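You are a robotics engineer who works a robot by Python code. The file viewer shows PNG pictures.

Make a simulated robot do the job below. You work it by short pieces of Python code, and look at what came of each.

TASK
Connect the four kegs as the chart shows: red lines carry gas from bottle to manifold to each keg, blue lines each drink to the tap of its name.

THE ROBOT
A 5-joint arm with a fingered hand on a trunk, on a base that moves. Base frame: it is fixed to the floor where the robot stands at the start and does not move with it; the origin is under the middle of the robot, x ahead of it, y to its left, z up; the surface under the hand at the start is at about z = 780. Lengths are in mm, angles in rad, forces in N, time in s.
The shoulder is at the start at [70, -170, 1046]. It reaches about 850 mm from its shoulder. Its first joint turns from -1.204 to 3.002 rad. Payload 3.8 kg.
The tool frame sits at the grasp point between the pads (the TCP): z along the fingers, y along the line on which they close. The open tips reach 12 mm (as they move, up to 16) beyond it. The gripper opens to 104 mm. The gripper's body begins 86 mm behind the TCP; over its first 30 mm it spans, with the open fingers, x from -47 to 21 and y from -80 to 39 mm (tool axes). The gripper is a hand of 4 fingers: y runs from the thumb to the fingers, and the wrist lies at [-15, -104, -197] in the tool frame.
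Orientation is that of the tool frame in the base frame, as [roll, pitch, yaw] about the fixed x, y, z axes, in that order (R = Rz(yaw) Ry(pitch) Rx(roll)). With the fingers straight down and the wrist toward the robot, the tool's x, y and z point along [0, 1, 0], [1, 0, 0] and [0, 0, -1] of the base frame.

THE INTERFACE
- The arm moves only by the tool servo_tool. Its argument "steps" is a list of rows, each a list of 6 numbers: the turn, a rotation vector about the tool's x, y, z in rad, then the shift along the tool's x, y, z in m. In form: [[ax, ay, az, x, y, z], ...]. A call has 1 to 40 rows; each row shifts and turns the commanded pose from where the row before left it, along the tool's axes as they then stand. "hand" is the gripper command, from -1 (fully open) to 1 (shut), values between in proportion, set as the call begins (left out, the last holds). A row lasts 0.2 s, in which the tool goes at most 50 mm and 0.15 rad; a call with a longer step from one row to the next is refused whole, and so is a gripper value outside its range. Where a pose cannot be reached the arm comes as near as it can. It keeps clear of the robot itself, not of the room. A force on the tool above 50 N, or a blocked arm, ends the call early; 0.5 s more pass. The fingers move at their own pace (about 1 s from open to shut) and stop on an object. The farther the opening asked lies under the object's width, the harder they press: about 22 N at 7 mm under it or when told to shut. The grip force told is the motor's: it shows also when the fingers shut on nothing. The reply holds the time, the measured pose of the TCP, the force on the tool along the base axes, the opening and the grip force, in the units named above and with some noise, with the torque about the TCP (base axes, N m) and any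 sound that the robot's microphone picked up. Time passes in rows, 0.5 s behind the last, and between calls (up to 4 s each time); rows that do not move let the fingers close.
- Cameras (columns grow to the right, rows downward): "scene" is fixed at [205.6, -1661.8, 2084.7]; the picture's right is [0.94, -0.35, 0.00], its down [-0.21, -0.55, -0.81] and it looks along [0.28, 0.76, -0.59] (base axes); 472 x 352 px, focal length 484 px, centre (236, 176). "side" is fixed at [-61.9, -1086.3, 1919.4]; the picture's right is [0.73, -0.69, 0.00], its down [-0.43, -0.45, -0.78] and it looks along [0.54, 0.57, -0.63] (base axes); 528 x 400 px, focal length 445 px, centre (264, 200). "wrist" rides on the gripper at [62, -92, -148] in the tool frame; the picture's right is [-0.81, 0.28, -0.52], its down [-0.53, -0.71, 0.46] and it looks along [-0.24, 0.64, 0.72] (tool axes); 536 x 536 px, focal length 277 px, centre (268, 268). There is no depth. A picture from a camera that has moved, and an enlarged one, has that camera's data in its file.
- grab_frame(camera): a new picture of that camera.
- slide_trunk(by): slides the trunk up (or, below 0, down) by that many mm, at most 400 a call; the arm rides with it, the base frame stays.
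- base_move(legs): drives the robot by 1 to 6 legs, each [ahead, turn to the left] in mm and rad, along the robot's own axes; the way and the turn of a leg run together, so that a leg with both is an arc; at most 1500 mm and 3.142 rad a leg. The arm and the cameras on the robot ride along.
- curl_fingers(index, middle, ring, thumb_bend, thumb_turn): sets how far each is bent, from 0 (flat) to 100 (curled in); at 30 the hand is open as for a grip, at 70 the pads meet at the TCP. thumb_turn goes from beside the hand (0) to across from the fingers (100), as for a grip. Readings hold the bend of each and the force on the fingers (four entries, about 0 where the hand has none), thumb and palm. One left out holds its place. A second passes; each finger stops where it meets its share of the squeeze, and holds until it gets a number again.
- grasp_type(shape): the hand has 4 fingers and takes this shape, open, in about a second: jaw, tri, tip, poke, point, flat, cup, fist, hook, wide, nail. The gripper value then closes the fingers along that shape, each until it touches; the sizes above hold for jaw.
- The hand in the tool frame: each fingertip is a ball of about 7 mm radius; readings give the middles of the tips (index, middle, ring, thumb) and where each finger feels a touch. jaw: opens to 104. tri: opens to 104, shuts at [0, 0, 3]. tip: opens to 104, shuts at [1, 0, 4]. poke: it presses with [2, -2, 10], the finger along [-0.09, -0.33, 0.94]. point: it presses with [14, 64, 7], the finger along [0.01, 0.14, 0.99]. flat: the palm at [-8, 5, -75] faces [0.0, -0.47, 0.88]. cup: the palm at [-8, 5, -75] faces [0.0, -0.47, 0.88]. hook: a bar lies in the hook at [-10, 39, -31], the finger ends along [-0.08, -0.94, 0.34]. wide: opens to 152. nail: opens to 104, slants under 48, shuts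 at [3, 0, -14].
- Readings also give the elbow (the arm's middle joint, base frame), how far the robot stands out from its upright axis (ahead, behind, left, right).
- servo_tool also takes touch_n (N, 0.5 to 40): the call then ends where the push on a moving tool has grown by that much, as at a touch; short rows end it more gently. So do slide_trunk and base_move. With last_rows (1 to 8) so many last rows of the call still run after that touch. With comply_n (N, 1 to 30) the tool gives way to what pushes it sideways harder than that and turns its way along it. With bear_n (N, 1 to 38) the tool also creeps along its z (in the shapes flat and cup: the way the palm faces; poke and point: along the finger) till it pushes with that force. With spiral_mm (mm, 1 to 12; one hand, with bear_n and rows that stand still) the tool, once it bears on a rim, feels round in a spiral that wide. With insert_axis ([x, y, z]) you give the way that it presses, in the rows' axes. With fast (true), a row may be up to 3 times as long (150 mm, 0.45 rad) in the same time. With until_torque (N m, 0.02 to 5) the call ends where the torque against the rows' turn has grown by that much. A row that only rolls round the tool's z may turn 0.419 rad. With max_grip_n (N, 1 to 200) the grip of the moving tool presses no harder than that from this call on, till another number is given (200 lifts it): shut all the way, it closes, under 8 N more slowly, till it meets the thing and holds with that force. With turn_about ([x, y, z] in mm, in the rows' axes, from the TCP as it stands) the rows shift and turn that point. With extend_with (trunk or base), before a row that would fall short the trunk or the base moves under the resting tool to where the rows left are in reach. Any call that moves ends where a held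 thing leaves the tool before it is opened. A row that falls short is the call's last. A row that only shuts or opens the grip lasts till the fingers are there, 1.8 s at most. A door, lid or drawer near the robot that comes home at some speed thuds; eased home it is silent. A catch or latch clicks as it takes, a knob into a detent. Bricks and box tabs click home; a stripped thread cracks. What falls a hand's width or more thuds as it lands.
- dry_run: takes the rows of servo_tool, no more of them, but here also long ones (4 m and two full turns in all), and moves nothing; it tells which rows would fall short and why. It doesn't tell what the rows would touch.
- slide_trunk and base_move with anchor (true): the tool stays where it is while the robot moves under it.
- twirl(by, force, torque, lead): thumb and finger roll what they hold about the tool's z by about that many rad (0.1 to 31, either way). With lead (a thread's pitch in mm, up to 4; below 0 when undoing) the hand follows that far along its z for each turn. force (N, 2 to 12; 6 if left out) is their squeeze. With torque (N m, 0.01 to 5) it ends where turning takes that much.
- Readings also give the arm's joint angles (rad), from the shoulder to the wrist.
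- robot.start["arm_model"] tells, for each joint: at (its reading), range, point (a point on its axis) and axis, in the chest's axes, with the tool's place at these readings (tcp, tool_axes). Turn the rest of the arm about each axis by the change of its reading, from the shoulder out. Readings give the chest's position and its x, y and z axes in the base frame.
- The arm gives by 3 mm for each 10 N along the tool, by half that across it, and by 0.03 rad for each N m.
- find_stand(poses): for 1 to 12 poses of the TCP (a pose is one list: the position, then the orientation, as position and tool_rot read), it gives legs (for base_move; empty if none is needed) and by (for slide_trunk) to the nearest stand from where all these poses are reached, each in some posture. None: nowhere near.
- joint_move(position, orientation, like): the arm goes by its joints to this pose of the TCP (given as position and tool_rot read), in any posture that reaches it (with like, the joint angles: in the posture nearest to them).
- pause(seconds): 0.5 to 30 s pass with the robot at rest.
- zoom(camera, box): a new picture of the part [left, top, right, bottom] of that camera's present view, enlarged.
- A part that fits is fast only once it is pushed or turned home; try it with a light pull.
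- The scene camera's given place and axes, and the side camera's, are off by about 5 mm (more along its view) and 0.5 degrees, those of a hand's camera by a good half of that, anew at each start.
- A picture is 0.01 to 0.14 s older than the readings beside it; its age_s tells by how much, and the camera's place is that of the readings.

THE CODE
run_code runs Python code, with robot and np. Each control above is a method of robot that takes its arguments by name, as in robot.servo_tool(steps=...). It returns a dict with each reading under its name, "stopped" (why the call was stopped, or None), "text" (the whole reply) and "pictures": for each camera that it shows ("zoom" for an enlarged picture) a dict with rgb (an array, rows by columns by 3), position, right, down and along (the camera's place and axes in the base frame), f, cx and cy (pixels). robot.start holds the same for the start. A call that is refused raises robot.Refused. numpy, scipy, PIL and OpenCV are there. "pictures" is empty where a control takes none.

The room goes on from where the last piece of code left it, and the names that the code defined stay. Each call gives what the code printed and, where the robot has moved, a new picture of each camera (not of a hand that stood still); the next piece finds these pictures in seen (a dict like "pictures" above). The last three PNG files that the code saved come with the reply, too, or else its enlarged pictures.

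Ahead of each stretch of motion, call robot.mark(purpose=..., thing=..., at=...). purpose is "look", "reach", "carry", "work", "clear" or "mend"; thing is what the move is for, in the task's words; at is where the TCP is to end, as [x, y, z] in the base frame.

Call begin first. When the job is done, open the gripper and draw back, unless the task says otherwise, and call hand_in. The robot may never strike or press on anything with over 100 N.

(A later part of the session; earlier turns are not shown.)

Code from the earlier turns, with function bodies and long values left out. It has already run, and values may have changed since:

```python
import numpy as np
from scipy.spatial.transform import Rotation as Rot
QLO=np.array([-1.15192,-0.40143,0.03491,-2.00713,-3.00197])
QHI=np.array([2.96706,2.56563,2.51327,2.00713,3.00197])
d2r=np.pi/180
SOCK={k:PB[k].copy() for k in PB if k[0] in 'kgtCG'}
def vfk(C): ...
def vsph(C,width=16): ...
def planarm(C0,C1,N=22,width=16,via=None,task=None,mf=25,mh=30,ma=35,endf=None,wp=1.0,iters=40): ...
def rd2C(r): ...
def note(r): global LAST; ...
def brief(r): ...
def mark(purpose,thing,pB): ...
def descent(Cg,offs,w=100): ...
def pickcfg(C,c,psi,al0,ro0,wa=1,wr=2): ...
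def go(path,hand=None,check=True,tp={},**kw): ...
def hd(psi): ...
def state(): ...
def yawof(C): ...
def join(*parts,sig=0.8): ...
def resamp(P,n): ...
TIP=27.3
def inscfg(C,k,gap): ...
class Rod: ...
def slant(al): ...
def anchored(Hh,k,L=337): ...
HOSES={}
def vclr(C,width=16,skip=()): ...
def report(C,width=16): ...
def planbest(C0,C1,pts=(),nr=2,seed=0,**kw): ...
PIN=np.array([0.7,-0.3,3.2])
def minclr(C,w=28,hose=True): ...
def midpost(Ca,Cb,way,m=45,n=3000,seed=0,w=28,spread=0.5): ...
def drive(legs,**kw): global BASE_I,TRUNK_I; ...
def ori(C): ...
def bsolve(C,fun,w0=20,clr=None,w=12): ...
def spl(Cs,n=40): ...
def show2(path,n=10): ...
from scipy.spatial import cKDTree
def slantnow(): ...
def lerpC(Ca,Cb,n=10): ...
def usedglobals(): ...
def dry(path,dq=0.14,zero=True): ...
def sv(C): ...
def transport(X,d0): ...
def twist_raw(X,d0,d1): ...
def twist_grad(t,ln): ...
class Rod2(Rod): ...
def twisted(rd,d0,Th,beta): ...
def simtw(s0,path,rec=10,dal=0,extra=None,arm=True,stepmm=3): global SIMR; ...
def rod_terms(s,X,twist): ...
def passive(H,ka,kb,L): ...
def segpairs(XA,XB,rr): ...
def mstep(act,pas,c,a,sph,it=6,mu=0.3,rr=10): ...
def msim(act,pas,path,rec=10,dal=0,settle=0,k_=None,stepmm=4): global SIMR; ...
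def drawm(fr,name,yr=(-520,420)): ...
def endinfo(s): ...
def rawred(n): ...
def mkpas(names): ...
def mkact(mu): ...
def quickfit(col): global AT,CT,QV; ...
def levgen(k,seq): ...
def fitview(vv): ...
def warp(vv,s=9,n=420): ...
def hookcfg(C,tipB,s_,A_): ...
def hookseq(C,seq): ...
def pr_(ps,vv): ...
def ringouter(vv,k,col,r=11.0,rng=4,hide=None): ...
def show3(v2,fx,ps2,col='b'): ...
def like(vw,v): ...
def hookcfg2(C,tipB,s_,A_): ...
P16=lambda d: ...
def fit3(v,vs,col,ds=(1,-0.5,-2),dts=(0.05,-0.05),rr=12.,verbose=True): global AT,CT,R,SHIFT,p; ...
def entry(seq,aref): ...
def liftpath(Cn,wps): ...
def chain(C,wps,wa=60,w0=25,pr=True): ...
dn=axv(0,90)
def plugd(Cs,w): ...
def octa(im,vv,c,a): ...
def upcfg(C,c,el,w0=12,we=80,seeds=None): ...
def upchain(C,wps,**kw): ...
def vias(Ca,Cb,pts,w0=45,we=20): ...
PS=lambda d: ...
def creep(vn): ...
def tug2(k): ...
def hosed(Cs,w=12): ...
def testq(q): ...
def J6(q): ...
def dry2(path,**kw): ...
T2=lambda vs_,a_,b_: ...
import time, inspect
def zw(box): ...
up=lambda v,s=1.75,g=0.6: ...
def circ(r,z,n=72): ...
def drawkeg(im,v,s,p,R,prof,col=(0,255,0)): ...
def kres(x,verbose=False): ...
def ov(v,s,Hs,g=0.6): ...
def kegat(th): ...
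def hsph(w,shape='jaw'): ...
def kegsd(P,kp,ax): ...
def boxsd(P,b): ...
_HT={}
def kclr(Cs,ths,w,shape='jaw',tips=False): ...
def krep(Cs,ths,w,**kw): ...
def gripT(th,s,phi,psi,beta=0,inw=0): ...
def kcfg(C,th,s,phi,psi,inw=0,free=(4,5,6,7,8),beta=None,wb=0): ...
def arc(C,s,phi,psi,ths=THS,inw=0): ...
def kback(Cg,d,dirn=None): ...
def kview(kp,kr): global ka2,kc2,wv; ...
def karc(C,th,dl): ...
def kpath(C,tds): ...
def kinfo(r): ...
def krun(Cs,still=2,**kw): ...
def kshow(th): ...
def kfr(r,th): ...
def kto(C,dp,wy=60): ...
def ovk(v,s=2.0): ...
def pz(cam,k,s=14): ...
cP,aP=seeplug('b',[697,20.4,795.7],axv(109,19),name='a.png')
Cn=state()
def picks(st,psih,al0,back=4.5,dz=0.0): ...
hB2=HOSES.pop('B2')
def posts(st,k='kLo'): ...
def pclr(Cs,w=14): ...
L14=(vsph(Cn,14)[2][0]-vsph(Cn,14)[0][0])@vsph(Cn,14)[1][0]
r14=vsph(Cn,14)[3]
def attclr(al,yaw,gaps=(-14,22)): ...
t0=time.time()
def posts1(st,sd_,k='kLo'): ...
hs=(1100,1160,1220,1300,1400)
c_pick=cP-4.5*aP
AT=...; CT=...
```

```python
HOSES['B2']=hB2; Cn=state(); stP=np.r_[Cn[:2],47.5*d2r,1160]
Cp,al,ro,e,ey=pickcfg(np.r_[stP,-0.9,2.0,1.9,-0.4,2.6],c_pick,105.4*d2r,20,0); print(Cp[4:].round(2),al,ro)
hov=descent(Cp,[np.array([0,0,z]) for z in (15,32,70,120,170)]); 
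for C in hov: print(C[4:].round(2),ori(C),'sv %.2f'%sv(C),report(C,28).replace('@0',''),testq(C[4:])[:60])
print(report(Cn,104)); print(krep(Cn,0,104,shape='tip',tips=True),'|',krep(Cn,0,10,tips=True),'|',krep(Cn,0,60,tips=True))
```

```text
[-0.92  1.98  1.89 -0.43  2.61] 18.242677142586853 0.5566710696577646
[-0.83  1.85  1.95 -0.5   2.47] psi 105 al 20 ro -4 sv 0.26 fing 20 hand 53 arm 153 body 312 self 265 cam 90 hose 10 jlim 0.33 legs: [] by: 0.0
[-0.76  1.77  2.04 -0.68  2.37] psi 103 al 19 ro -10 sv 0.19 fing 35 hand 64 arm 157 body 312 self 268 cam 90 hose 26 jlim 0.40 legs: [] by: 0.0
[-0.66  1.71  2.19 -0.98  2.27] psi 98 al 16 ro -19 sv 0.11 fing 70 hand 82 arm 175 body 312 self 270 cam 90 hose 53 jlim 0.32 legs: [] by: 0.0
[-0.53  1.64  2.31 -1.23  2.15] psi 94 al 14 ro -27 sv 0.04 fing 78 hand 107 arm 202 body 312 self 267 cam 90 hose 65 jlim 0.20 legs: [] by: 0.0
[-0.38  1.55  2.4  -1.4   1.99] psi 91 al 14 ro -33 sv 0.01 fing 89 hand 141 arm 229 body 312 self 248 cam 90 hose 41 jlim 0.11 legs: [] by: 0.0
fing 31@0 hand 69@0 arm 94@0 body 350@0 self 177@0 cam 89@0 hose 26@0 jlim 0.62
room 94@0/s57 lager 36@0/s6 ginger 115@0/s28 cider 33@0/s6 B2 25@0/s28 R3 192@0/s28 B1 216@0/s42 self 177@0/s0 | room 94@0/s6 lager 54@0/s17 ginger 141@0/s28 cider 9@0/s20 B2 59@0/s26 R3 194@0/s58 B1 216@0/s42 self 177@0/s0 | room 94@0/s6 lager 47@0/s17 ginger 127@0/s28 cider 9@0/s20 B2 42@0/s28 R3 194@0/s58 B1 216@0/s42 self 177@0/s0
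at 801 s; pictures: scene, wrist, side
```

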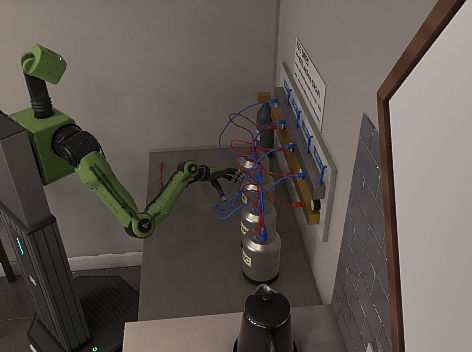

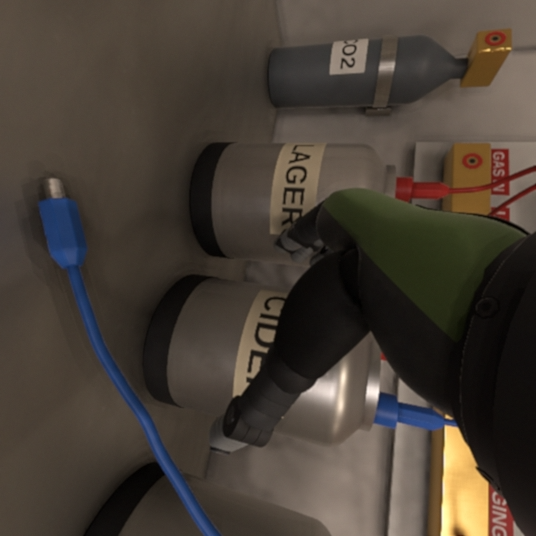

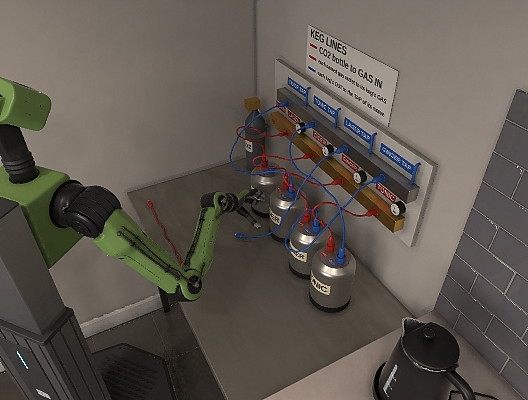

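```python
def kLoplan(st,pr=True):
    global AT,CT
    Cp,al,ro,e,ey=pickcfg(np.r_[st,-0.9,2.0,1.9,-0.4,2.6],c_pick,105.4*d2r,20,0); AT=vfk(Cp)[1][0].T@aP; CT=PIN+4.5*AT
    Ci,e=inscfg(np.r_[st,-0.75,2.35,1.55,-0.3,1.4],'kLo',22); Cd,e2=inscfg(Ci,'kLo',-14)
    print('pick',Cp[4:].round(2),'al %.0f ro %.0f slant %.0f'%(al,ro,slantnow()),'| post',Ci[4:].round(2),Cd[4:].round(2),'yaw %.0f>%.0f'%(yawof(Ci),yawof(Cd)),round(e+e2,2))
    return Cp,Ci,Cd
hB2=HOSES.pop('B2')
for th,hh in ((46,1150),(47,1160),(48,1170)):
    Cp,Ci,Cd=kLoplan(np.r_[Cn[:2],th*d2r,hh])
    ch=chain(Ci,[((865,101,1075),dn),((845,100,1115),dn),((815,95,1160),dn),((770,80,1200),dn),((700,50,1190),dn),((660,30,1100),dn)],wa=40,w0=25)
HOSES['B2']=hB2
```

```text
pick [-0.92  2.03  1.9  -0.43  2.65] al 18 ro 0 slant 41 | post [-0.66  2.42  1.51 -0.08  1.38] [-0.74  2.44  1.53 -0.2   1.46] yaw -5>-9 0.0
   [ 865.  101. 1075.] [ 0.01  0.02 -1.  ] [-0.56  2.38  1.53  0.    1.31] y [0.02 1.   0.02] fing 92 hand 134 arm 201 body 304 self 223 cam 90 hose 10 jlim 0.19
   [ 845.  100. 1115.] [ 0.01  0.04 -1.  ] [-0.43  2.32  1.54  0.16  1.2 ] y [-0.12  0.99  0.04] fing 111 hand 156 arm 207 body 304 self 227 cam 90 hose 16 jlim 0.24
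   [ 815.   95. 1160.] [ 0.    0.05 -1.  ] [-0.29  2.27  1.51  0.43  1.08] y [-0.32  0.95  0.04] fing 139 hand 182 arm 214 body 304 self 230 cam 90 hose 44 jlim 0.29
   [ 770.   80. 1200.] [-0.02  0.03 -1.  ] [-0.17  2.24  1.44  0.79  0.96] y [-0.56  0.83  0.03] fing 179 hand 213 arm 224 body 304 self 233 cam 90 hose 93 jlim 0.33
   [ 700.   50. 1190.] [-0.05 -0.   -1.  ] [-0.11  2.13  1.41  1.23  0.73] y [-0.86  0.52  0.04] fing 243 hand 224 arm 215 body 304 self 242 cam 89 hose 96 jlim 0.43
   [ 660.   30. 1100.] [-0.09 -0.   -1.  ] [-0.28  2.03  1.41  1.47  0.38] y [-0.98  0.17  0.08] fing 191 hand 179 arm 173 body 304 self 250 cam 90 hose 18 jlim 0.54
pick [-0.94  2.02  1.89 -0.44  2.64] al 17 ro 1 slant 40 | post [-0.65  2.37  1.54 -0.12  1.33] [-0.75  2.41  1.56 -0.25  1.42] yaw -4>-9 0.0
   [ 865.  101. 1075.] [ 0.02  0.03 -1.  ] [-0.55  2.32  1.55 -0.04  1.25] y [0.   1.   0.02] fing 92 hand 136 arm 203 body 312 self 228 cam 90 hose 10 jlim 0.24
   [ 845.  100. 1115.] [ 0.02  0.05 -1.  ] [-0.41  2.25  1.56  0.15  1.11] y [-0.16  0.99  0.04] fing 111 hand 158 arm 205 body 312 self 233 cam 90 hose 18 jlim 0.31
   [ 815.   95. 1160.] [-0.    0.05 -1.  ] [-0.28  2.2   1.49  0.48  0.98] y [-0.39  0.92  0.04] fing 138 hand 177 arm 204 body 312 self 236 cam 90 hose 46 jlim 0.36
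   [ 770.   80. 1200.] [-0.02  0.02 -1.  ] [-0.17  2.18  1.41  0.86  0.87] y [-0.63  0.78  0.03] fing 178 hand 205 arm 212 body 312 self 238 cam 90 hose 94 jlim 0.38
   [ 700.   50. 1190.] [-0.05 -0.   -1.  ] [-0.12  2.1   1.37  1.3   0.65] y [-0.9   0.44  0.04] fing 241 hand 214 arm 202 body 312 self 245 cam 90 hose 94 jlim 0.47
   [ 660.   30. 1100.] [-0.09 -0.   -1.  ] [-0.32  2.01  1.37  1.53  0.31] y [-0.99  0.11  0.09] fing 190 hand 172 arm 164 body 312 self 252 cam 90 hose 8 jlim 0.48
pick [-0.97  2.02  1.88 -0.45  2.64] al 16 ro 1 slant 39 | post [-0.65  2.33  1.56 -0.16  1.28] [-0.76  2.37  1.58 -0.3   1.39] yaw -4>-9 0.0
   [ 865.  101. 1075.] [ 0.02  0.03 -1.  ] [-0.54  2.27  1.58 -0.08  1.18] y [-0.01  1.    0.03] fing 92 hand 139 arm 206 body 320 self 233 cam 90 hose 9 jlim 0.30
   [ 845.  100. 1115.] [ 0.02  0.07 -1.  ] [-0.38  2.17  1.58  0.13  1.01] y [-0.19  0.98  0.06] fing 110 hand 160 arm 205 body 320 self 240 cam 90 hose 21 jlim 0.40
   [ 815.   95. 1160.] [-0.01  0.05 -1.  ] [-0.27  2.14  1.46  0.55  0.88] y [-0.46  0.88  0.04] fing 137 hand 172 arm 194 body 320 self 242 cam 90 hose 48 jlim 0.43
   [ 770.   80. 1200.] [-0.02  0.02 -1.  ] [-0.18  2.13  1.37  0.94  0.78] y [-0.69  0.72  0.03] fing 177 hand 197 arm 199 body 320 self 242 cam 90 hose 95 jlim 0.43
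   [ 700.   50. 1190.] [-0.05  0.   -1.  ] [-0.14  2.06  1.33  1.37  0.58] y [-0.93  0.37  0.04] fing 239 hand 204 arm 189 body 320 self 247 cam 90 hose 84 jlim 0.50
   [ 660.   30. 1100.] [-0.1  0.  -1. ] [-0.35  1.99  1.34  1.58  0.24] y [-0.99  0.05  0.09] fing 189 hand 166 arm 156 body 320 self 253 cam 90 hose 1 jlim 0.43
at 801 s; pictures: none, as the robot has not moved
```

```python
hB2=HOSES.pop('B2')
Cp,Ci,Cd=kLoplan(np.r_[Cn[:2],47*d2r,1160])
def carry(Cp,Ci,pr=True):
    top=chain(Ci,[((868,101,1070),dn),((848,100,1115),dn),((812,92,1160),dn)],wa=40,w0=25,pr=False)[::-1]
    out=[Cp]
    for f_,c in ((0.06,(690,26,835)),(0.2,(665,30,920)),(0.42,(650,35,1030)),(0.65,(680,50,1130)),(0.85,(745,72,1178))):
        Cs=Cp+(top[0]-Cp)*f_; Cs[5]=max(Cs[5],2.08)
        out.append(bsolve(Cs,lambda p,R:np.r_[2*(p+R@CT-np.array(c,float))],w0=np.array([15,90,20,45,40.])))
    return spl(out+list(top)+[Ci],80)
pc_=carry(Cp,Ci); show2(pc_,14); print(report(pc_,12),'min sv %.2f'%min(sv(C) for C in pc_[::3]))
HOSES['B2']=hB2
if np.linalg.norm(HOSES['B4'][0]-SOCK['kCo'])>100: HOSES['B4']=HOSES['B4'][::-1].copy()
print(HOSES['R2'][[0,-1]].round(),HOSES['R3'][[0,1,-2,-1]].round(),HOSES['B1'][[0,-1]].round())
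```

```text
pick [-0.94  2.02  1.89 -0.44  2.64] al 17 ro 1 slant 40 | post [-0.65  2.37  1.54 -0.12  1.33] [-0.75  2.41  1.56 -0.25  1.42] yaw -4>-9 0.0
[698.  24. 793.] [-0.25  0.89 -0.39] [-0.94  2.02  1.89 -0.44  2.64] y [ 0.96  0.27 -0.01] clr 6
[691.  29. 833.] [-0.15  0.84 -0.52] [-0.84  1.98  2.11 -0.84  2.4 ] y [0.92 0.31 0.22] clr 44
[690.  36. 841.] [-0.21  0.82 -0.53] [-0.8   1.95  2.11 -0.78  2.3 ] y [0.89 0.39 0.23] clr 52
[692.  49. 832.] [-0.43  0.8  -0.43] [-0.79  1.94  1.93 -0.35  2.29] y [0.85 0.52 0.1 ] clr 45
[684.  47. 852.] [-0.67  0.7  -0.24] [-0.77  1.95  1.69  0.23  2.31] y [ 0.73  0.69 -0.05] clr 40
[667.  34. 913.] [-0.86  0.51 -0.06] [-0.71  1.97  1.5   0.75  2.27] y [ 0.51  0.86 -0.08] clr 43
[653.  34. 985.] [-0.96  0.27 -0.07] [-0.57  1.99  1.44  1.03  2.12] y [0.26 0.96 0.07] clr 21
[ 653.   41. 1053.] [-0.96  0.09 -0.25] [-0.41  2.01  1.44  1.14  1.92] y [0.01 0.97 0.26] clr 24
[ 672.   49. 1113.] [-0.87  0.04 -0.5 ] [-0.27  2.04  1.43  1.14  1.73] y [-0.17  0.91  0.37] clr 74
[ 704.   62. 1158.] [-0.69  0.11 -0.72] [-0.17  2.06  1.43  1.03  1.54] y [-0.29  0.86  0.41] clr 84
[ 749.   75. 1178.] [-0.41  0.16 -0.9 ] [-0.15  2.1   1.44  0.85  1.29] y [-0.39  0.86  0.33] clr 85
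[ 798.   87. 1169.] [-0.08  0.07 -0.99] [-0.23  2.17  1.46  0.63  1.  ] y [-0.45  0.89  0.1 ] clr 77
[ 835.   99. 1136.] [ 0.02  0.05 -1.  ] [-0.35  2.23  1.54  0.27  1.04] y [-0.25  0.97  0.04] clr 44
[ 873.  101. 1041.] [ 0.  0. -1.] [-0.65  2.37  1.54 -0.12  1.33] y [ 0.08  1.   -0.  ] clr 17
fing 6@0 hand 38@27 arm 83@29 body 312@0 self 225@79 cam 59@45 hose -3@39 jlim 0.19 min sv 0.18
[[ 929.  -16. 1084.]
 [ 872.   -6. 1026.]] [[ 963. -186. 1084.]
 [ 928. -186. 1084.]
 [ 842. -187. 1027.]
 [ 842. -187. 1002.]] [[ 830. -386. 1026.]
 [ 928.  -16. 1203.]]
at 801 s; pictures: none, as the robot has not moved
```

```python
hB2=HOSES.pop('B2')
def carry2(Cp,Ci,via=None):
    top=chain(Ci,[((868,101,1070),dn),((848,100,1115),dn)],wa=40,w0=25,pr=False)[::-1]
    Cm=bsolve(Cp+(top[0]-Cp)*0.5,lambda p,R:2*(p+R@CT-np.array([665,25,1090.])),w0=np.array([15,70,20,30,40.]))
    mid=planarm(Cp,top[0],via=[Cm[4:]],width=12,mf=0,mo=40,wp=0.6)[0]
    return mid,top
mid,top=carry2(Cp,Ci); show2(mid,12); print(report(mid,12),'min sv %.2f'%min(sv(C) for C in mid))
HOSES['B2']=hB2
```

```text
[698.  24. 793.] [-0.25  0.89 -0.39] [-0.94  2.02  1.89 -0.44  2.64] y [ 0.96  0.27 -0.01] clr 6
[683.  46. 811.] [-0.42  0.82 -0.39] [-0.88  2.04  1.89 -0.3   2.5 ] y [ 0.89  0.45 -0.02] clr 24
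[654.  79. 853.] [-0.69  0.6  -0.41] [-0.77  2.07  1.88 -0.03  2.22] y [0.65 0.76 0.01] clr 67
[628.  98. 901.] [-0.83  0.32 -0.45] [-0.65  2.11  1.87  0.23  1.96] y [0.32 0.95 0.08] clr 60
[617. 107. 951.] [-0.84  0.09 -0.53] [-0.55  2.14  1.85  0.45  1.75] y [0.   0.99 0.15] clr 61
[637. 110. 998.] [-0.78 -0.   -0.63] [-0.46  2.17  1.78  0.59  1.62] y [-0.16  0.97  0.19] clr 64
[ 674.  111. 1045.] [-0.68  0.01 -0.73] [-0.38  2.18  1.69  0.65  1.54] y [-0.23  0.95  0.22] clr 56
[ 721.  108. 1085.] [-0.55  0.07 -0.83] [-0.34  2.19  1.6   0.63  1.45] y [-0.25  0.94  0.23] clr 51
[ 765.  103. 1112.] [-0.4   0.11 -0.91] [-0.32  2.19  1.54  0.56  1.36] y [-0.24  0.95  0.22] clr 55
[ 802.   97. 1123.] [-0.26  0.14 -0.96] [-0.33  2.19  1.51  0.46  1.27] y [-0.22  0.96  0.19] clr 54
[ 833.   93. 1121.] [-0.12  0.12 -0.99] [-0.36  2.21  1.51  0.31  1.19] y [-0.18  0.98  0.13] clr 46
[ 848.  100. 1115.] [ 0.02  0.05 -1.  ] [-0.41  2.26  1.56  0.13  1.13] y [-0.14  0.99  0.05] clr 33
fing 6@0 hand 48@0 arm 143@2 body 312@0 self 233@21 cam 90@11 hose 18@21 jlim 0.21 min sv 0.30
at 801 s; pictures: none, as the robot has not moved
```

```python
R2keep=HOSES['R2'].copy()
def rawred(n): return HOSES[n][1:-1] if n!='R2' else resamp(HOSES[n],20)
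hB2=HOSES.pop('B2')
def carry3(Cp,Ci,pts):
    top=chain(Ci,[((868,101,1070),dn),((850,100,1112),dn)],wa=40,w0=25,pr=False)[::-1]; out=[Cp]
    for f_,c in pts:
        Cs=Cp+(top[0]-Cp)*f_
        out.append(bsolve(Cs,lambda p,R:np.r_[1.0*(p+R@CT-np.array(c,float))],w0=np.array([25,80,30,50,50.])))
    return join(spl(out+list(top)+[Ci],80),sig=0.6)
pA=join(np.vstack([mid,top[1:],Ci]),sig=0.6)
pB_=carry3(Cp,Ci,[(0.15,(672,45,850)),(0.35,(645,45,950)),(0.55,(650,40,1060)),(0.72,(700,50,1160)),(0.88,(790,85,1175))])
show2(pB_,14); print(report(pB_,12),'min sv %.2f'%min(sv(C) for C in pB_[::3]))
HOSES['B2']=hB2
t0=time.time(); pas=mkpas(['R3','R2','B4','B1']); act=anchored(np.vstack([cP-21*aP,hB2[1:]]),'tL',557); act.rest(cP,aP,None,n=0) if False else None
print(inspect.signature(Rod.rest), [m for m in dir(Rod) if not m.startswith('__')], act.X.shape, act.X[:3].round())
```

```text
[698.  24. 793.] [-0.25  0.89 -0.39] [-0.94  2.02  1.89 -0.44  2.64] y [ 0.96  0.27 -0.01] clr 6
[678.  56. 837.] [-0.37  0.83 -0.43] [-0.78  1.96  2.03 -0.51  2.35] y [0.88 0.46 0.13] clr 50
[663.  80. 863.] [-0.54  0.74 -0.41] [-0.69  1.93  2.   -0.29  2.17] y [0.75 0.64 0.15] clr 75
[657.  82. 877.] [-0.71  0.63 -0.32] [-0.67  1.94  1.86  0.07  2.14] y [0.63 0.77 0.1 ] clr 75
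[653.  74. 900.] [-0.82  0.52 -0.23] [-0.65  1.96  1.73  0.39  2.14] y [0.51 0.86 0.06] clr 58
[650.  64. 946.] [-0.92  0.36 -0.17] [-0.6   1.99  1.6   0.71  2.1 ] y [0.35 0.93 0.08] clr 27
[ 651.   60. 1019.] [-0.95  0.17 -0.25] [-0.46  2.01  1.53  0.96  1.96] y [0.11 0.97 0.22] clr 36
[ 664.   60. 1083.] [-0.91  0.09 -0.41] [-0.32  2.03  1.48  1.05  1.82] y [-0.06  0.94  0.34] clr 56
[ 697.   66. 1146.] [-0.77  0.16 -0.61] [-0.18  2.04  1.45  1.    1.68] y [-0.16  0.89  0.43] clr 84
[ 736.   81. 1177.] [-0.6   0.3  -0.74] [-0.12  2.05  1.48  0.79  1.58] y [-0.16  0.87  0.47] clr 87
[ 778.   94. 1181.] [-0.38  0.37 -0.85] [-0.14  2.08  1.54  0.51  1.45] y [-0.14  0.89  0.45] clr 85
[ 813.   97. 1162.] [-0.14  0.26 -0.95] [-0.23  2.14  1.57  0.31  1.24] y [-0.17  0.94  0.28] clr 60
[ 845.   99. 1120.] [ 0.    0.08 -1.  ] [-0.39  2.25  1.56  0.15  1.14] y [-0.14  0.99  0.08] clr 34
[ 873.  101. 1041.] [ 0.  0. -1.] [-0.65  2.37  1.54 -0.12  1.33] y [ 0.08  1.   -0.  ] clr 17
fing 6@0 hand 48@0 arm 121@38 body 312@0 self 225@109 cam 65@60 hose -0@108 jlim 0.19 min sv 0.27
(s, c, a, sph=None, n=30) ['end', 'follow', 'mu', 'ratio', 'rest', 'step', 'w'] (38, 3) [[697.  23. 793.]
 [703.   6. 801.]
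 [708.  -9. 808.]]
at 801 s; pictures: none, as the robot has not moved
```

```python
hB2=HOSES.pop('B2'); t0=time.time()
act=anchored(hB2,'tL',557)
for i in range(15): mstep(act,pas,cP,aP,None)
for nm,pp_ in (('a',pA),('b',pB_)):
    a2,p2,fr=msim(act,pas,np.vstack([pp_,Cd]),rec=10,settle=20,k_='kLo'); drawm(fr,nm+'.png',yr=(-400,300))
    print(nm,[round(float(np.linalg.norm(s.X-s0.X,axis=1).max())) for s,s0 in zip(p2,pas)],a2.X[::4].round().tolist())
HOSES['B2']=hB2; print(time.time()-t0)
```

```text
tq y [ 0.04  0.09  0.12  0.14  0.18  0.23  0.25 -0.12 -0.44 -0.34] |tq| [0.04 0.12 0.25 0.35 0.39 0.47 0.62 0.66 0.54 0.46] max 0.67 stretch 0.6
a [11, 9, 0, 18] [[873.0, 101.0, 1006.0], [853.0, 90.0, 1069.0], [802.0, 52.0, 1084.0], [760.0, 0.0, 1074.0], [742.0, -64.0, 1068.0], [750.0, -129.0, 1082.0], [784.0, -175.0, 1115.0], [835.0, -189.0, 1157.0], [893.0, -187.0, 1191.0], [959.0, -187.0, 1211.0]]
tq y [ 0.04  0.15  0.16  0.26  0.32  0.54  0.47 -0.21 -0.33 -0.22] |tq| [0.04 0.17 0.21 0.3  0.4  0.67 0.86 0.67 0.45 0.32] max 0.87 stretch 0.2
b [9, 2, 0, 21] [[873.0, 101.0, 1006.0], [858.0, 93.0, 1073.0], [813.0, 60.0, 1108.0], [767.0, 11.0, 1114.0], [738.0, -49.0, 1110.0], [739.0, -115.0, 1114.0], [775.0, -167.0, 1135.0], [831.0, -187.0, 1165.0], [893.0, -186.0, 1193.0], [959.0, -187.0, 1211.0]]
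40.88384509086609
at 801 s; pictures: a.png, b.png
```

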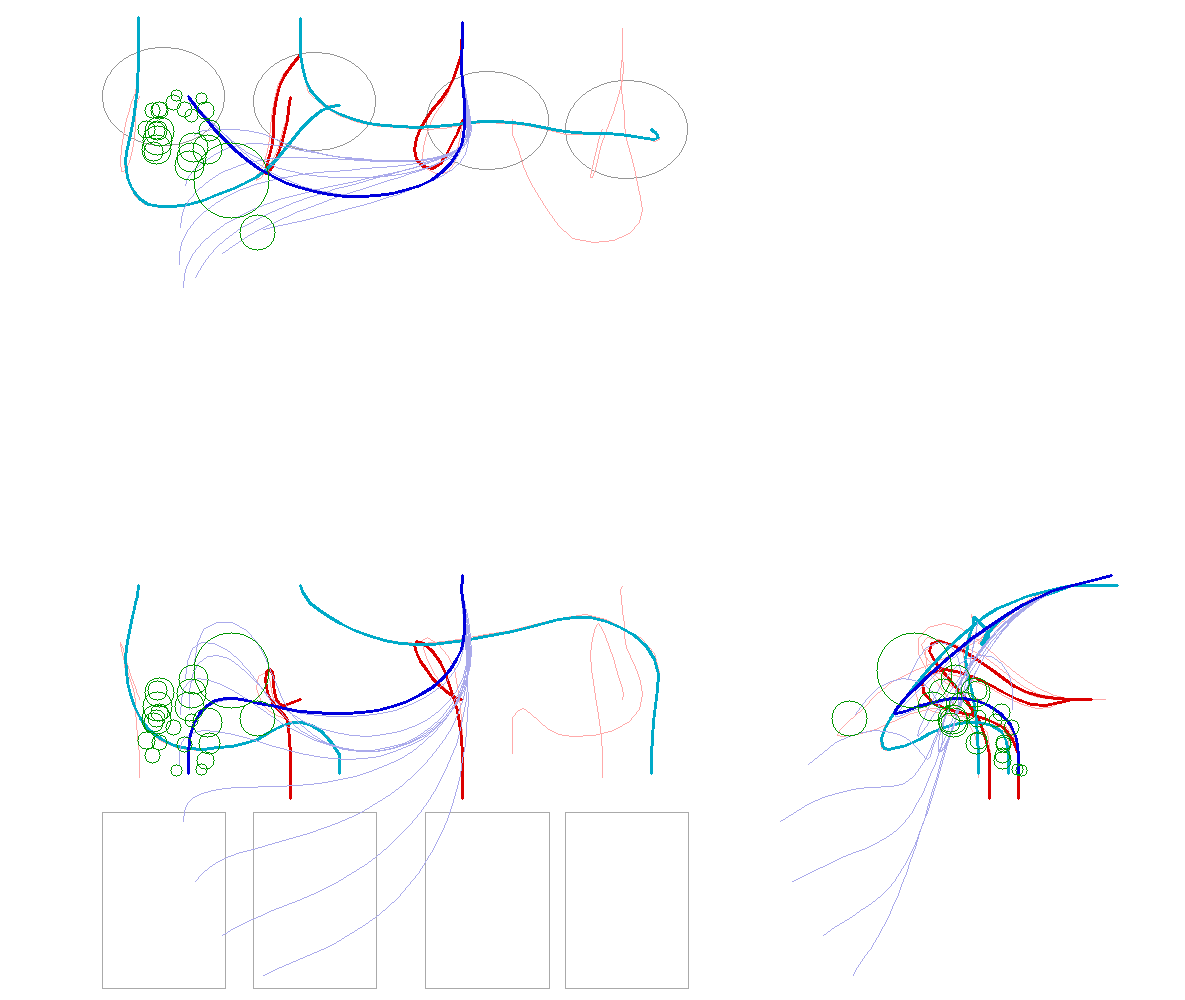

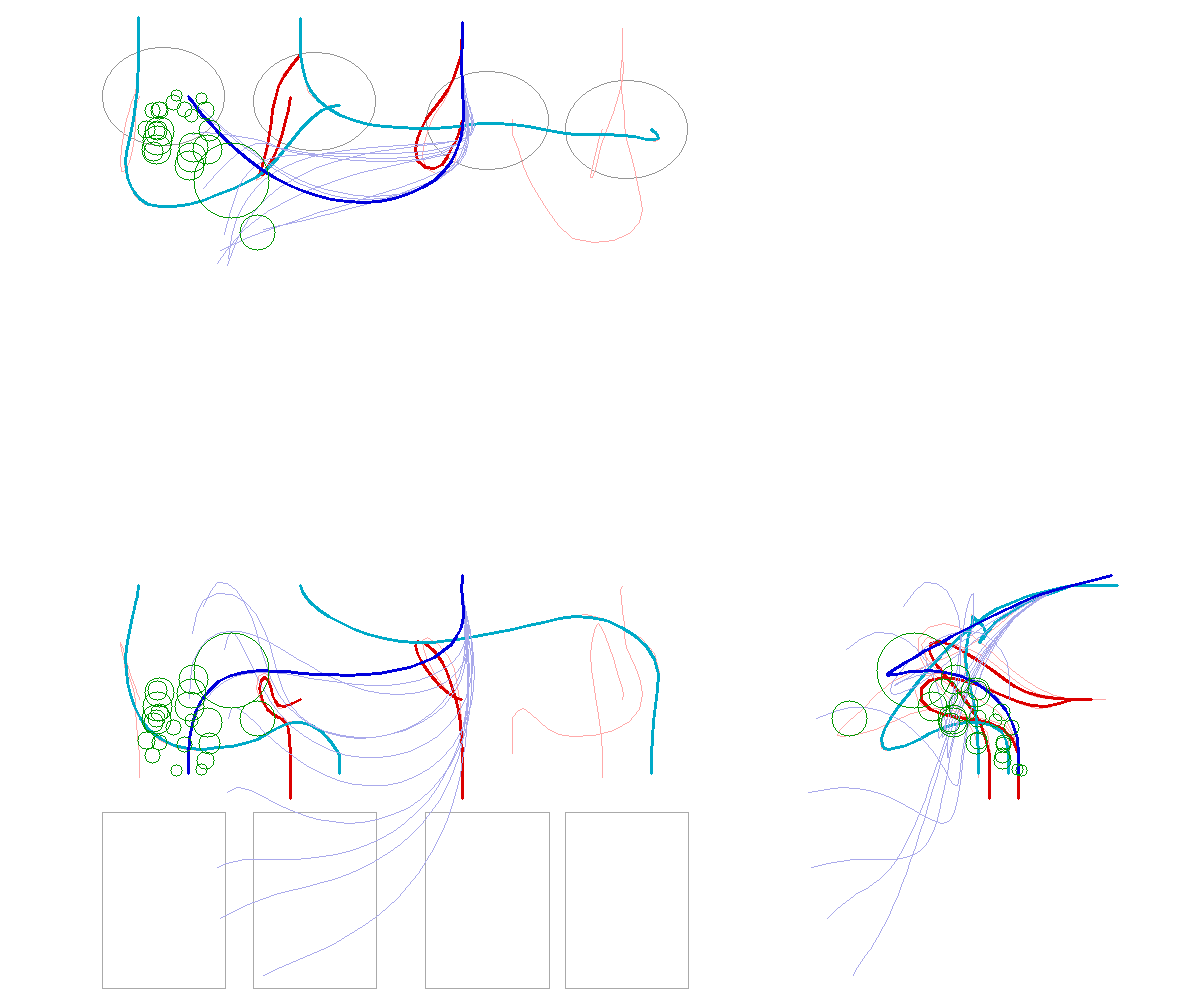

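```python
hB2=HOSES.pop('B2')
for nm,pp_ in (('a',pA),('b',pB_)):
    a2,p2,fr=msim(act,pas,np.vstack([pp_,Cd]),rec=16)
    for X_,sp,Ps in fr:
        Xa=resamp(X_,150); print(nm,X_[0].round(),'disp',[round(float(np.linalg.norm(s-s0.X,axis=1).max())) for s,s0 in zip(Ps,pas)],'dist',[round(float(cKDTree(resamp(s,150)).query(Xa)[0].min())) for s in Ps],'hose at Y=0',Xa[np.abs(Xa[:,1]-5).argmin()].round())
HOSES['B2']=hB2
```

```text
tq y [ 0.04  0.07  0.1   0.11  0.12  0.14  0.17  0.18  0.21  0.26  0.25  0.11 -0.29 -0.42 -0.44 -0.34] |tq| [0.04 0.08 0.15 0.22 0.3  0.35 0.38 0.4  0.43 0.53 0.62 0.67 0.66 0.56 0.54 0.46] max 0.67 stretch 0.6
a [698.  23. 794.] disp [0, 0, 0, 0] dist [10, 193, 148, 10] hose at Y=0 [703.   4. 802.]
a [680.  50. 817.] disp [2, 0, 0, 1] dist [10, 173, 137, 10] hose at Y=0 [705.   6. 837.]
a [659.  74. 847.] disp [4, 0, 0, 2] dist [10, 151, 123, 10] hose at Y=0 [716.   4. 881.]
a [641.  90. 878.] disp [6, 0, 0, 2] dist [10, 136, 111, 10] hose at Y=0 [723.   6. 919.]
a [625. 101. 917.] disp [8, 0, 0, 2] dist [10, 121, 91, 10] hose at Y=0 [729.   5. 960.]
a [621. 107. 955.] disp [9, 0, 0, 4] dist [10, 94, 55, 10] hose at Y=0 [737.   5. 992.]
a [636. 110. 992.] disp [8, 0, 0, 5] dist [10, 63, 20, 10] hose at Y=0 [ 754.    6. 1018.]
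a [ 661.  111. 1027.] disp [6, 0, 4, 6] dist [10, 31, 10, 10] hose at Y=0 [ 772.    3. 1040.]
a [ 688.  111. 1057.] disp [5, 3, 4, 6] dist [10, 10, 10, 10] hose at Y=0 [ 788.    7. 1059.]
a [ 722.  108. 1085.] disp [6, 11, 7, 6] dist [10, 10, 10, 10] hose at Y=0 [ 798.    6. 1065.]
a [ 756.  105. 1106.] disp [7, 18, 8, 5] dist [10, 9, 10, 10] hose at Y=0 [ 807.    4. 1070.]
a [ 794.   99. 1121.] disp [9, 25, 5, 5] dist [10, 9, 10, 10] hose at Y=0 [ 813.    4. 1079.]
a [ 838.   96. 1119.] disp [10, 27, 1, 5] dist [10, 9, 10, 10] hose at Y=0 [ 810.    4. 1084.]
a [ 861.  100. 1088.] disp [10, 24, 0, 4] dist [10, 10, 21, 10] hose at Y=0 [ 787.    5. 1078.]
a [ 872.  101. 1046.] disp [11, 16, 0, 10] dist [10, 10, 36, 10] hose at Y=0 [ 765.    5. 1080.]
a [ 873.  101. 1006.] disp [9, 13, 0, 15] dist [10, 10, 28, 10] hose at Y=0 [ 766.    3. 1074.]
tq y [ 0.04  0.13  0.14  0.14  0.21  0.26  0.3   0.32  0.51  0.58  0.47  0.09 -0.3  -0.45 -0.24 -0.22] |tq| [0.04 0.13 0.17 0.2  0.25 0.3  0.35 0.41 0.63 0.77 0.86 0.79 0.6  0.57 0.37 0.32] max 0.87 stretch 0.2
b [698.  23. 794.] disp [0, 0, 0, 0] dist [10, 193, 148, 10] hose at Y=0 [703.   4. 802.]
b [682.  49. 830.] disp [1, 0, 0, 2] dist [10, 184, 148, 10] hose at Y=0 [699.   6. 850.]
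b [665.  78. 863.] disp [1, 0, 0, 2] dist [10, 160, 133, 10] hose at Y=0 [708.   7. 890.]
b [656.  76. 891.] disp [2, 0, 0, 3] dist [10, 139, 119, 10] hose at Y=0 [728.   4. 907.]
b [652.  65. 938.] disp [0, 0, 0, 3] dist [10, 119, 103, 10] hose at Y=0 [740.   4. 936.]
b [651.  60. 986.] disp [0, 0, 0, 4] dist [10, 100, 62, 10] hose at Y=0 [753.   6. 972.]
b [ 654.   60. 1033.] disp [0, 0, 0, 5] dist [10, 60, 22, 10] hose at Y=0 [ 769.    6. 1010.]
b [ 664.   60. 1079.] disp [1, 0, 3, 5] dist [10, 16, 10, 10] hose at Y=0 [ 782.    4. 1048.]
b [ 683.   62. 1123.] disp [4, 15, 2, 4] dist [10, 10, 10, 10] hose at Y=0 [ 788.    5. 1064.]
b [ 711.   70. 1161.] disp [12, 23, 0, 2] dist [10, 9, 10, 10] hose at Y=0 [ 800.    6. 1077.]
b [ 752.   86. 1182.] disp [17, 30, 0, 2] dist [9, 9, 15, 10] hose at Y=0 [ 805.    5. 1087.]
b [ 798.   96. 1174.] disp [18, 35, 0, 4] dist [9, 8, 19, 10] hose at Y=0 [ 809.    5. 1101.]
b [ 833.   98. 1141.] disp [17, 34, 1, 5] dist [9, 9, 19, 10] hose at Y=0 [ 801.    6. 1099.]
b [ 857.  100. 1100.] disp [13, 31, 0, 5] dist [10, 10, 46, 10] hose at Y=0 [ 767.    4. 1096.]
b [ 871.  101. 1054.] disp [4, 0, 0, 19] dist [10, 28, 78, 10] hose at Y=0 [ 780.    5. 1132.]
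b [ 873.  101. 1006.] disp [7, 9, 3, 21] dist [10, 10, 60, 10] hose at Y=0 [ 778.    5. 1111.]
at 801 s; pictures: none, as the robot has not moved
```

```python
hB2=HOSES.pop('B2')
def carry4(Cp,Ci,pts,w0=np.array([20,70,25,35,40.])):
    top=chain(Ci,[((868,101,1070),dn),((850,100,1112),dn)],wa=40,w0=25,pr=False)[::-1]; out=[Cp]
    for f_,c in pts:
        Cs=Cp+(top[0]-Cp)*f_
        out.append(bsolve(Cs,lambda p,R:np.r_[1.5*(p+R@CT-np.array(c,float))],w0=w0))
    return join(spl(out+list(top)+[Ci],80),sig=0.8)
def simrep(pp_,name,rec=14):
    a2,p2,fr=msim(act,pas,np.vstack([pp_,Cd]),rec=rec); drawm(fr,name,yr=(-400,300))
    for X_,sp,Ps in fr:
        Xa=resamp(X_,150); print(X_[0].round(),'disp',[round(float(np.linalg.norm(s-s0.X,axis=1).max())) for s,s0 in zip(Ps,pas)],'dist',[round(float(cKDTree(resamp(s,150)).query(Xa)[0].min())) for s in Ps],'hose at Y=0',Xa[np.abs(Xa[:,1]-5).argmin()].round())
pC_=carry4(Cp,Ci,[(0.12,(650,25,850)),(0.28,(585,10,960)),(0.45,(565,10,1090)),(0.62,(610,35,1210)),(0.78,(715,72,1250)),(0.9,(805,92,1190))])
show2(pC_,14); print(report(pC_,12),'min sv %.2f'%min(sv(C) for C in pC_[::3])); simrep(pC_,'a.png')
HOSES['B2']=hB2
```

```text
[698.  24. 793.] [-0.25  0.89 -0.39] [-0.94  2.02  1.89 -0.44  2.64] y [ 0.96  0.27 -0.01] clr 6
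[687.  31. 804.] [-0.44  0.85 -0.28] [-0.89  1.98  1.77 -0.08  2.55] y [ 0.89  0.43 -0.12] clr 16
[663.  31. 832.] [-0.66  0.74 -0.13] [-0.84  1.95  1.65  0.33  2.45] y [ 0.75  0.63 -0.19] clr 42
[627.  25. 876.] [-0.84  0.54  0.03] [-0.79  1.95  1.56  0.73  2.35] y [ 0.52  0.83 -0.21] clr 67
[593.  17. 938.] [-0.95  0.26  0.15] [-0.72  1.98  1.52  1.07  2.24] y [ 0.24  0.96 -0.13] clr 61
[ 574.   15. 1008.] [-0.99  0.    0.15] [-0.58  2.01  1.52  1.3   2.14] y [0.   1.   0.03] clr 45
[ 567.   16. 1087.] [-0.98 -0.2  -0.02] [-0.37  2.04  1.54  1.43  2.01] y [-0.21  0.95  0.22] clr 55
[ 580.   25. 1154.] [-0.93 -0.21 -0.3 ] [-0.16  2.07  1.53  1.42  1.9 ] y [-0.32  0.88  0.34] clr 61
[ 612.   41. 1209.] [-0.83 -0.07 -0.55] [-0.01  2.09  1.5   1.3   1.79] y [-0.35  0.84  0.42] clr 67
[ 658.   57. 1243.] [-0.69  0.12 -0.72] [0.04 2.1  1.47 1.11 1.66] y [-0.35  0.82  0.46] clr 78
[ 731.   81. 1243.] [-0.47  0.31 -0.83] [-0.01  2.11  1.49  0.78  1.51] y [-0.27  0.84  0.46] clr 98
[ 801.   95. 1194.] [-0.21  0.32 -0.92] [-0.16  2.14  1.54  0.41  1.33] y [-0.18  0.92  0.35] clr 78
[ 843.   99. 1128.] [-0.02  0.11 -0.99] [-0.37  2.24  1.56  0.17  1.16] y [-0.14  0.98  0.11] clr 37
[ 873.  101. 1041.] [ 0.  0. -1.] [-0.65  2.37  1.54 -0.12  1.33] y [ 0.08  1.   -0.  ] clr 17
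fing 6@0 hand 40@11 arm 73@28 body 312@0 self 225@127 cam 45@64 hose -0@126 jlim 0.19 min sv 0.30
tq y [ 0.04  0.04  0.09  0.14  0.2   0.27  0.32  0.33  0.24 -0.28 -0.23 -0.22 -0.23 -0.21] |tq| [0.04 0.07 0.12 0.18 0.25 0.34 0.42 0.49 0.5  0.4  0.38 0.38 0.37 0.31] max 0.50 stretch 0.3
[698.  23. 794.] disp [0, 0, 0, 0] dist [10, 193, 148, 10] hose at Y=0 [703.   4. 802.]
[663.  30. 834.] disp [0, 0, 0, 2] dist [10, 178, 139, 10] hose at Y=0 [685.   5. 838.]
[620.  23. 888.] disp [0, 0, 0, 4] dist [10, 169, 134, 10] hose at Y=0 [649.   6. 886.]
[589.  16. 953.] disp [1, 0, 0, 5] dist [10, 158, 126, 10] hose at Y=0 [633.   5. 944.]
[ 574.   15. 1019.] disp [2, 0, 0, 5] dist [10, 137, 109, 10] hose at Y=0 [652.   5. 997.]
[ 569.   17. 1089.] disp [4, 0, 0, 4] dist [10, 93, 77, 10] hose at Y=0 [ 683.    5. 1048.]
[ 583.   26. 1158.] disp [7, 0, 0, 4] dist [10, 59, 70, 10] hose at Y=0 [ 712.    5. 1107.]
[ 617.   42. 1214.] disp [10, 0, 0, 6] dist [10, 61, 85, 10] hose at Y=0 [ 739.    4. 1167.]
[ 675.   63. 1249.] disp [9, 0, 0, 9] dist [10, 81, 103, 10] hose at Y=0 [ 768.    5. 1239.]
[ 744.   84. 1239.] disp [1, 0, 0, 22] dist [18, 150, 137, 10] hose at Y=0 [ 752.    3. 1296.]
[ 798.   94. 1199.] disp [1, 0, 0, 20] dist [14, 116, 82, 10] hose at Y=0 [ 781.    6. 1262.]
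[ 838.   98. 1139.] disp [1, 0, 0, 18] dist [10, 91, 66, 10] hose at Y=0 [ 784.    4. 1207.]
[ 865.  101. 1077.] disp [1, 0, 0, 21] dist [10, 49, 83, 10] hose at Y=0 [ 783.    6. 1154.]
[ 873.  101. 1006.] disp [6, 9, 3, 21] dist [10, 10, 61, 13] hose at Y=0 [ 777.    6. 1112.]
at 801 s; pictures: a.png
```

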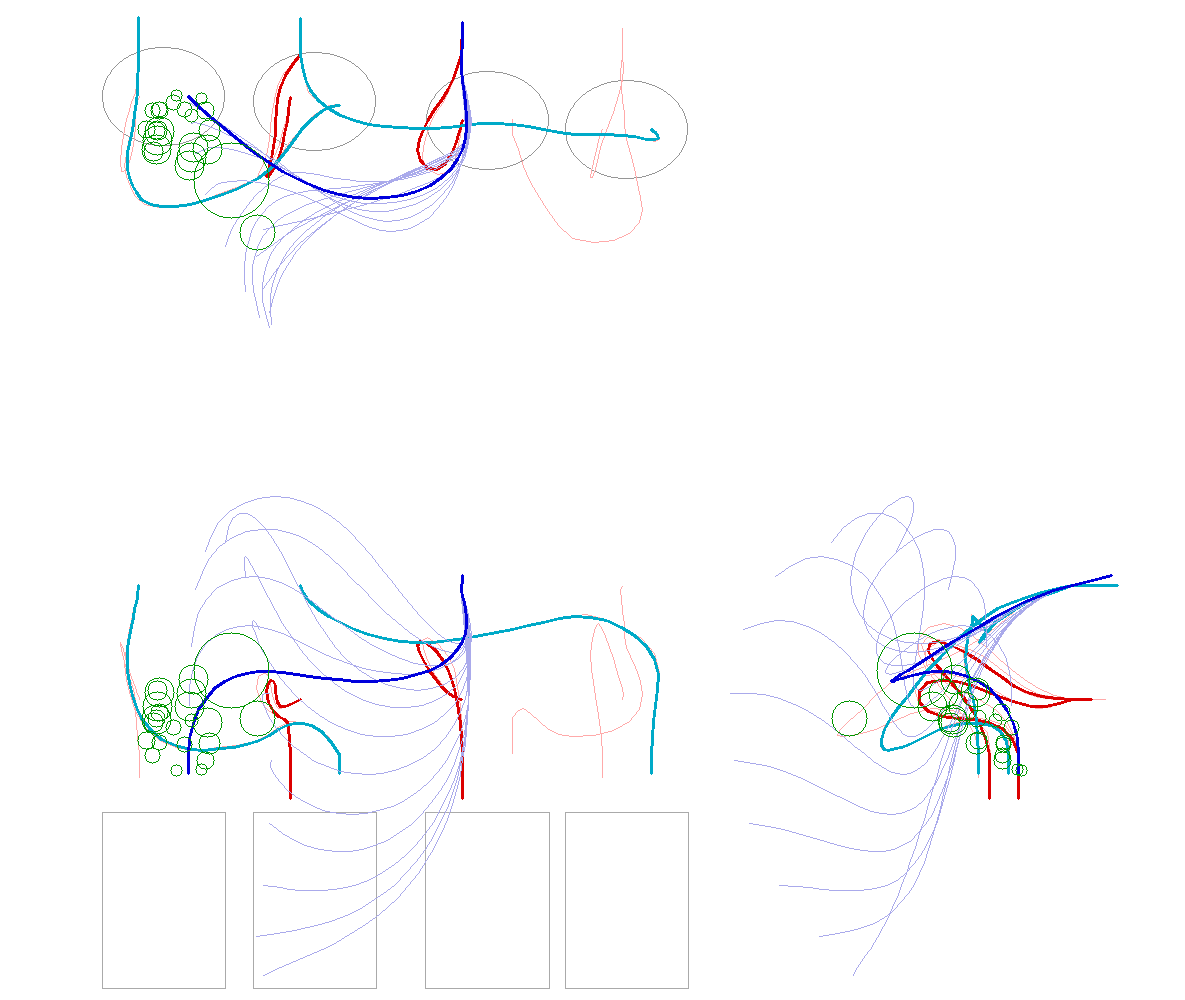

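```python
Cn=state(); stP=Cp[:4].copy()
Ch=bsolve(Cp,lambda p,R:np.r_[3*(p+R@PIN-c_pick-[0,0,33]),25*Rot.from_matrix(R@vfk(Cp)[1][0].T).as_rotvec()],w0=np.array([5,80,10,15,5.])); print(Ch[4:].round(2),ori(Ch),report(Ch,28))
way=np.array([np.r_[Cn[:2],t,h_] for t,h_ in ((Cn[2],Cn[3]),((Cn[2]+stP[2])/2,Cn[3]),(stP[2]+0.03,Cn[3]),(stP[2]+0.03,1140),(stP[2]-0.03,1140))])
qm=midpost(Cn,Ch,way,m=50)
Cm1=np.r_[Cn[:4],qm]; Cm2=np.r_[stP,qm]; print(vfk(Cm1)[0].round(),vfk(Cm2)[0].round())
pa=planbest(Cn,Cm1,width=60,nr=1); pb=planbest(Cm2,Ch,width=28,nr=1)
AT_s,CT_s=AT.copy(),CT.copy()
for p_ in (pa,pb): show2(p_,7); print(report(p_,60),'sv %.2f'%min(sv(C) for C in p_))
print(dry(pa)); print(dry(np.vstack([pa,np.c_[np.tile(Cn[:4],(len(pb),1)),pb[:,4:]]])))
```

```text
[-0.88  1.99  2.08 -0.83  2.54] psi 102 al 12 ro -12 fing 35@0 hand 70@0 arm 165@0 body 312@0 self 258@0 cam 90@0 hose 28@0 jlim 0.28
mid cost 3.9 [-0.47  1.42  2.16 -0.8   1.64]
[[700. -41. 921.]] [[695.  37. 871.]]
costs [6800, 6800]
costs [2077, 2077]
[770.  -3. 882.] [ 0.02  0.   -1.  ] [ 0.16  0.54  1.89 -1.12 -0.49] y [0.49 0.87 0.01] clr 25
[760. -12. 888.] [ 0.04  0.21 -0.98] [ 0.07  0.63  1.96 -1.04 -0.17] y [0.55 0.81 0.2 ] clr 30
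[747. -22. 897.] [ 0.04  0.45 -0.89] [-0.06  0.78  2.04 -0.95  0.25] y [0.61 0.7  0.38] clr 39
[737. -28. 903.] [ 0.02  0.58 -0.81] [-0.15  0.9   2.08 -0.89  0.55] y [0.65 0.61 0.45] clr 47
[723. -34. 910.] [-0.02  0.72 -0.69] [-0.27  1.08  2.12 -0.84  0.95] y [0.71 0.5  0.49] clr 57
[713. -36. 913.] [-0.06  0.79 -0.61] [-0.35  1.22  2.14 -0.81  1.25] y [0.77 0.42 0.48] clr 65
[701. -36. 916.] [-0.08  0.86 -0.5 ] [-0.47  1.42  2.16 -0.8   1.64] y [0.85 0.32 0.42] clr 72
fing 25@2 hand 69@1 arm 94@0 body 350@0 self 177@0 cam 89@0 hose 30@6 jlim 0.35 sv 0.17
[694.  42. 866.] [-0.18  0.85 -0.5 ] [-0.47  1.42  2.16 -0.8   1.64] y [0.8  0.43 0.42] clr 75
[694.  37. 862.] [-0.19  0.85 -0.49] [-0.52  1.5   2.15 -0.79  1.77] y [0.83 0.4  0.38] clr 71
[693.  32. 855.] [-0.18  0.86 -0.47] [-0.6   1.61  2.14 -0.79  1.95] y [0.87 0.37 0.33] clr 64
[694.  29. 850.] [-0.17  0.87 -0.46] [-0.66  1.69  2.13 -0.79  2.08] y [0.89 0.34 0.29] clr 59
[695.  26. 842.] [-0.15  0.88 -0.46] [-0.73  1.8   2.12 -0.8   2.25] y [0.92 0.29 0.25] clr 52
[696.  24. 835.] [-0.13  0.88 -0.46] [-0.79  1.89  2.1  -0.81  2.38] y [0.94 0.26 0.23] clr 46
[698.  24. 826.] [-0.09  0.89 -0.46] [-0.88  1.99  2.08 -0.83  2.54] y [0.96 0.2  0.2 ] clr 37
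fing 32@21 hand 70@21 arm 165@21 body 312@0 self 258@21 cam 90@21 hose 31@21 jlim 0.28 sv 0.16
ok 17
ok 24
at 801 s; pictures: scene, wrist, side
```

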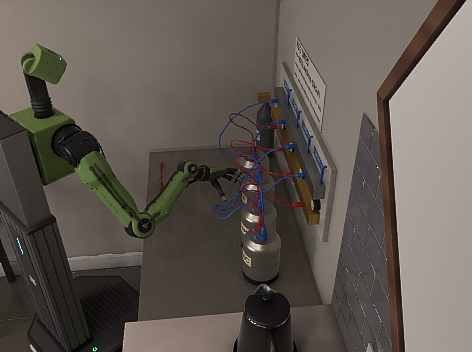

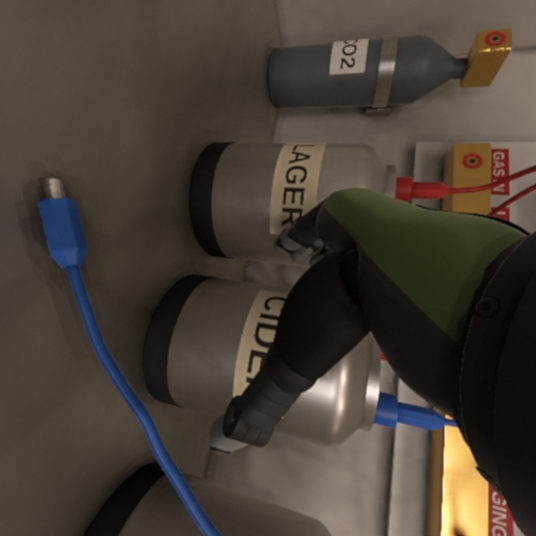

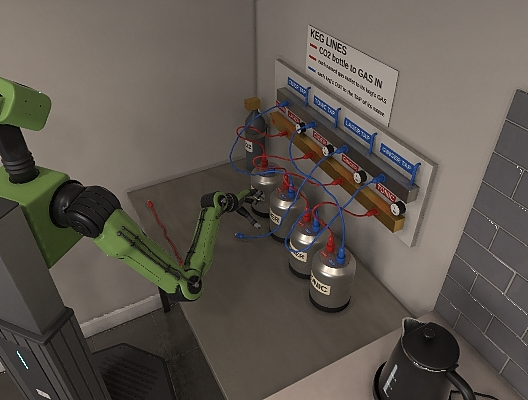

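```python
_HT.clear()
for w_ in (118,90,60): print(w_,krep(pa,0,w_,tips=True))
full=np.vstack([pa,np.c_[np.tile(Cn[:4],(len(pb),1)),pb[:,4:]],np.c_[np.tile(Cn[:4],(8,1)),lerpC(Ch,Cp,8)[:,4:]],np.c_[np.tile(Cn[:4],(30,1)),pC_[:30,4:]]]); print(dry(full))
ok=min(min(v.min() for k,v in kclr(pa,0,w_,tips=True).items() if k in('room','lager','ginger','cider')) for w_ in (118,90))>12
if ok:
    mark('reach','the free plug of the Lager blue line',vfk(Ch)[0][0])
    r=go(join(pa,sig=0.3),hand=1-80/76.)
    if r and not r['stopped'] and np.abs(rd2C(r)-pa[-1])[4:].max()<0.05:
        r=note(robot.grasp_type(shape='tip')); brief(r); Cn=state()
        wy=np.c_[np.array([np.r_[Cn[:2],t,Cn[3]] for t in np.linspace(Cn[2],stP[2]+0.04,6)]),np.tile(Cn[4:],(6,1))]; print(report(wy,104))
        if minclr(wy,104).min()>20: r=drive([[0,stP[2]-Cn[2]]])
print(state().round(3),state()[2]/d2r)
```

```text
118 room 91@8/s28 lager 27@0/s20 ginger 109@21/s19 cider 4@7/s20 B2 18@3/s28 R3 145@21/s17 B1 173@17/s16 self 177@0/s0
90 room 94@6/s28 lager 37@0/s19 ginger 109@21/s18 cider 5@5/s20 B2 20@5/s28 R3 147@21/s17 B1 173@18/s32 self 177@0/s0
60 room 94@0/s6 lager 47@0/s17 ginger 110@21/s17 cider 7@3/s20 B2 29@6/s28 R3 148@21/s32 B1 173@18/s32 self 177@0/s0
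ok 35
[  74.643  -48.091    0.695 1209.745    0.162    0.536    1.892   -1.122   -0.49 ] 39.81403773633849
at 801 s; pictures: scene, wrist, side
```

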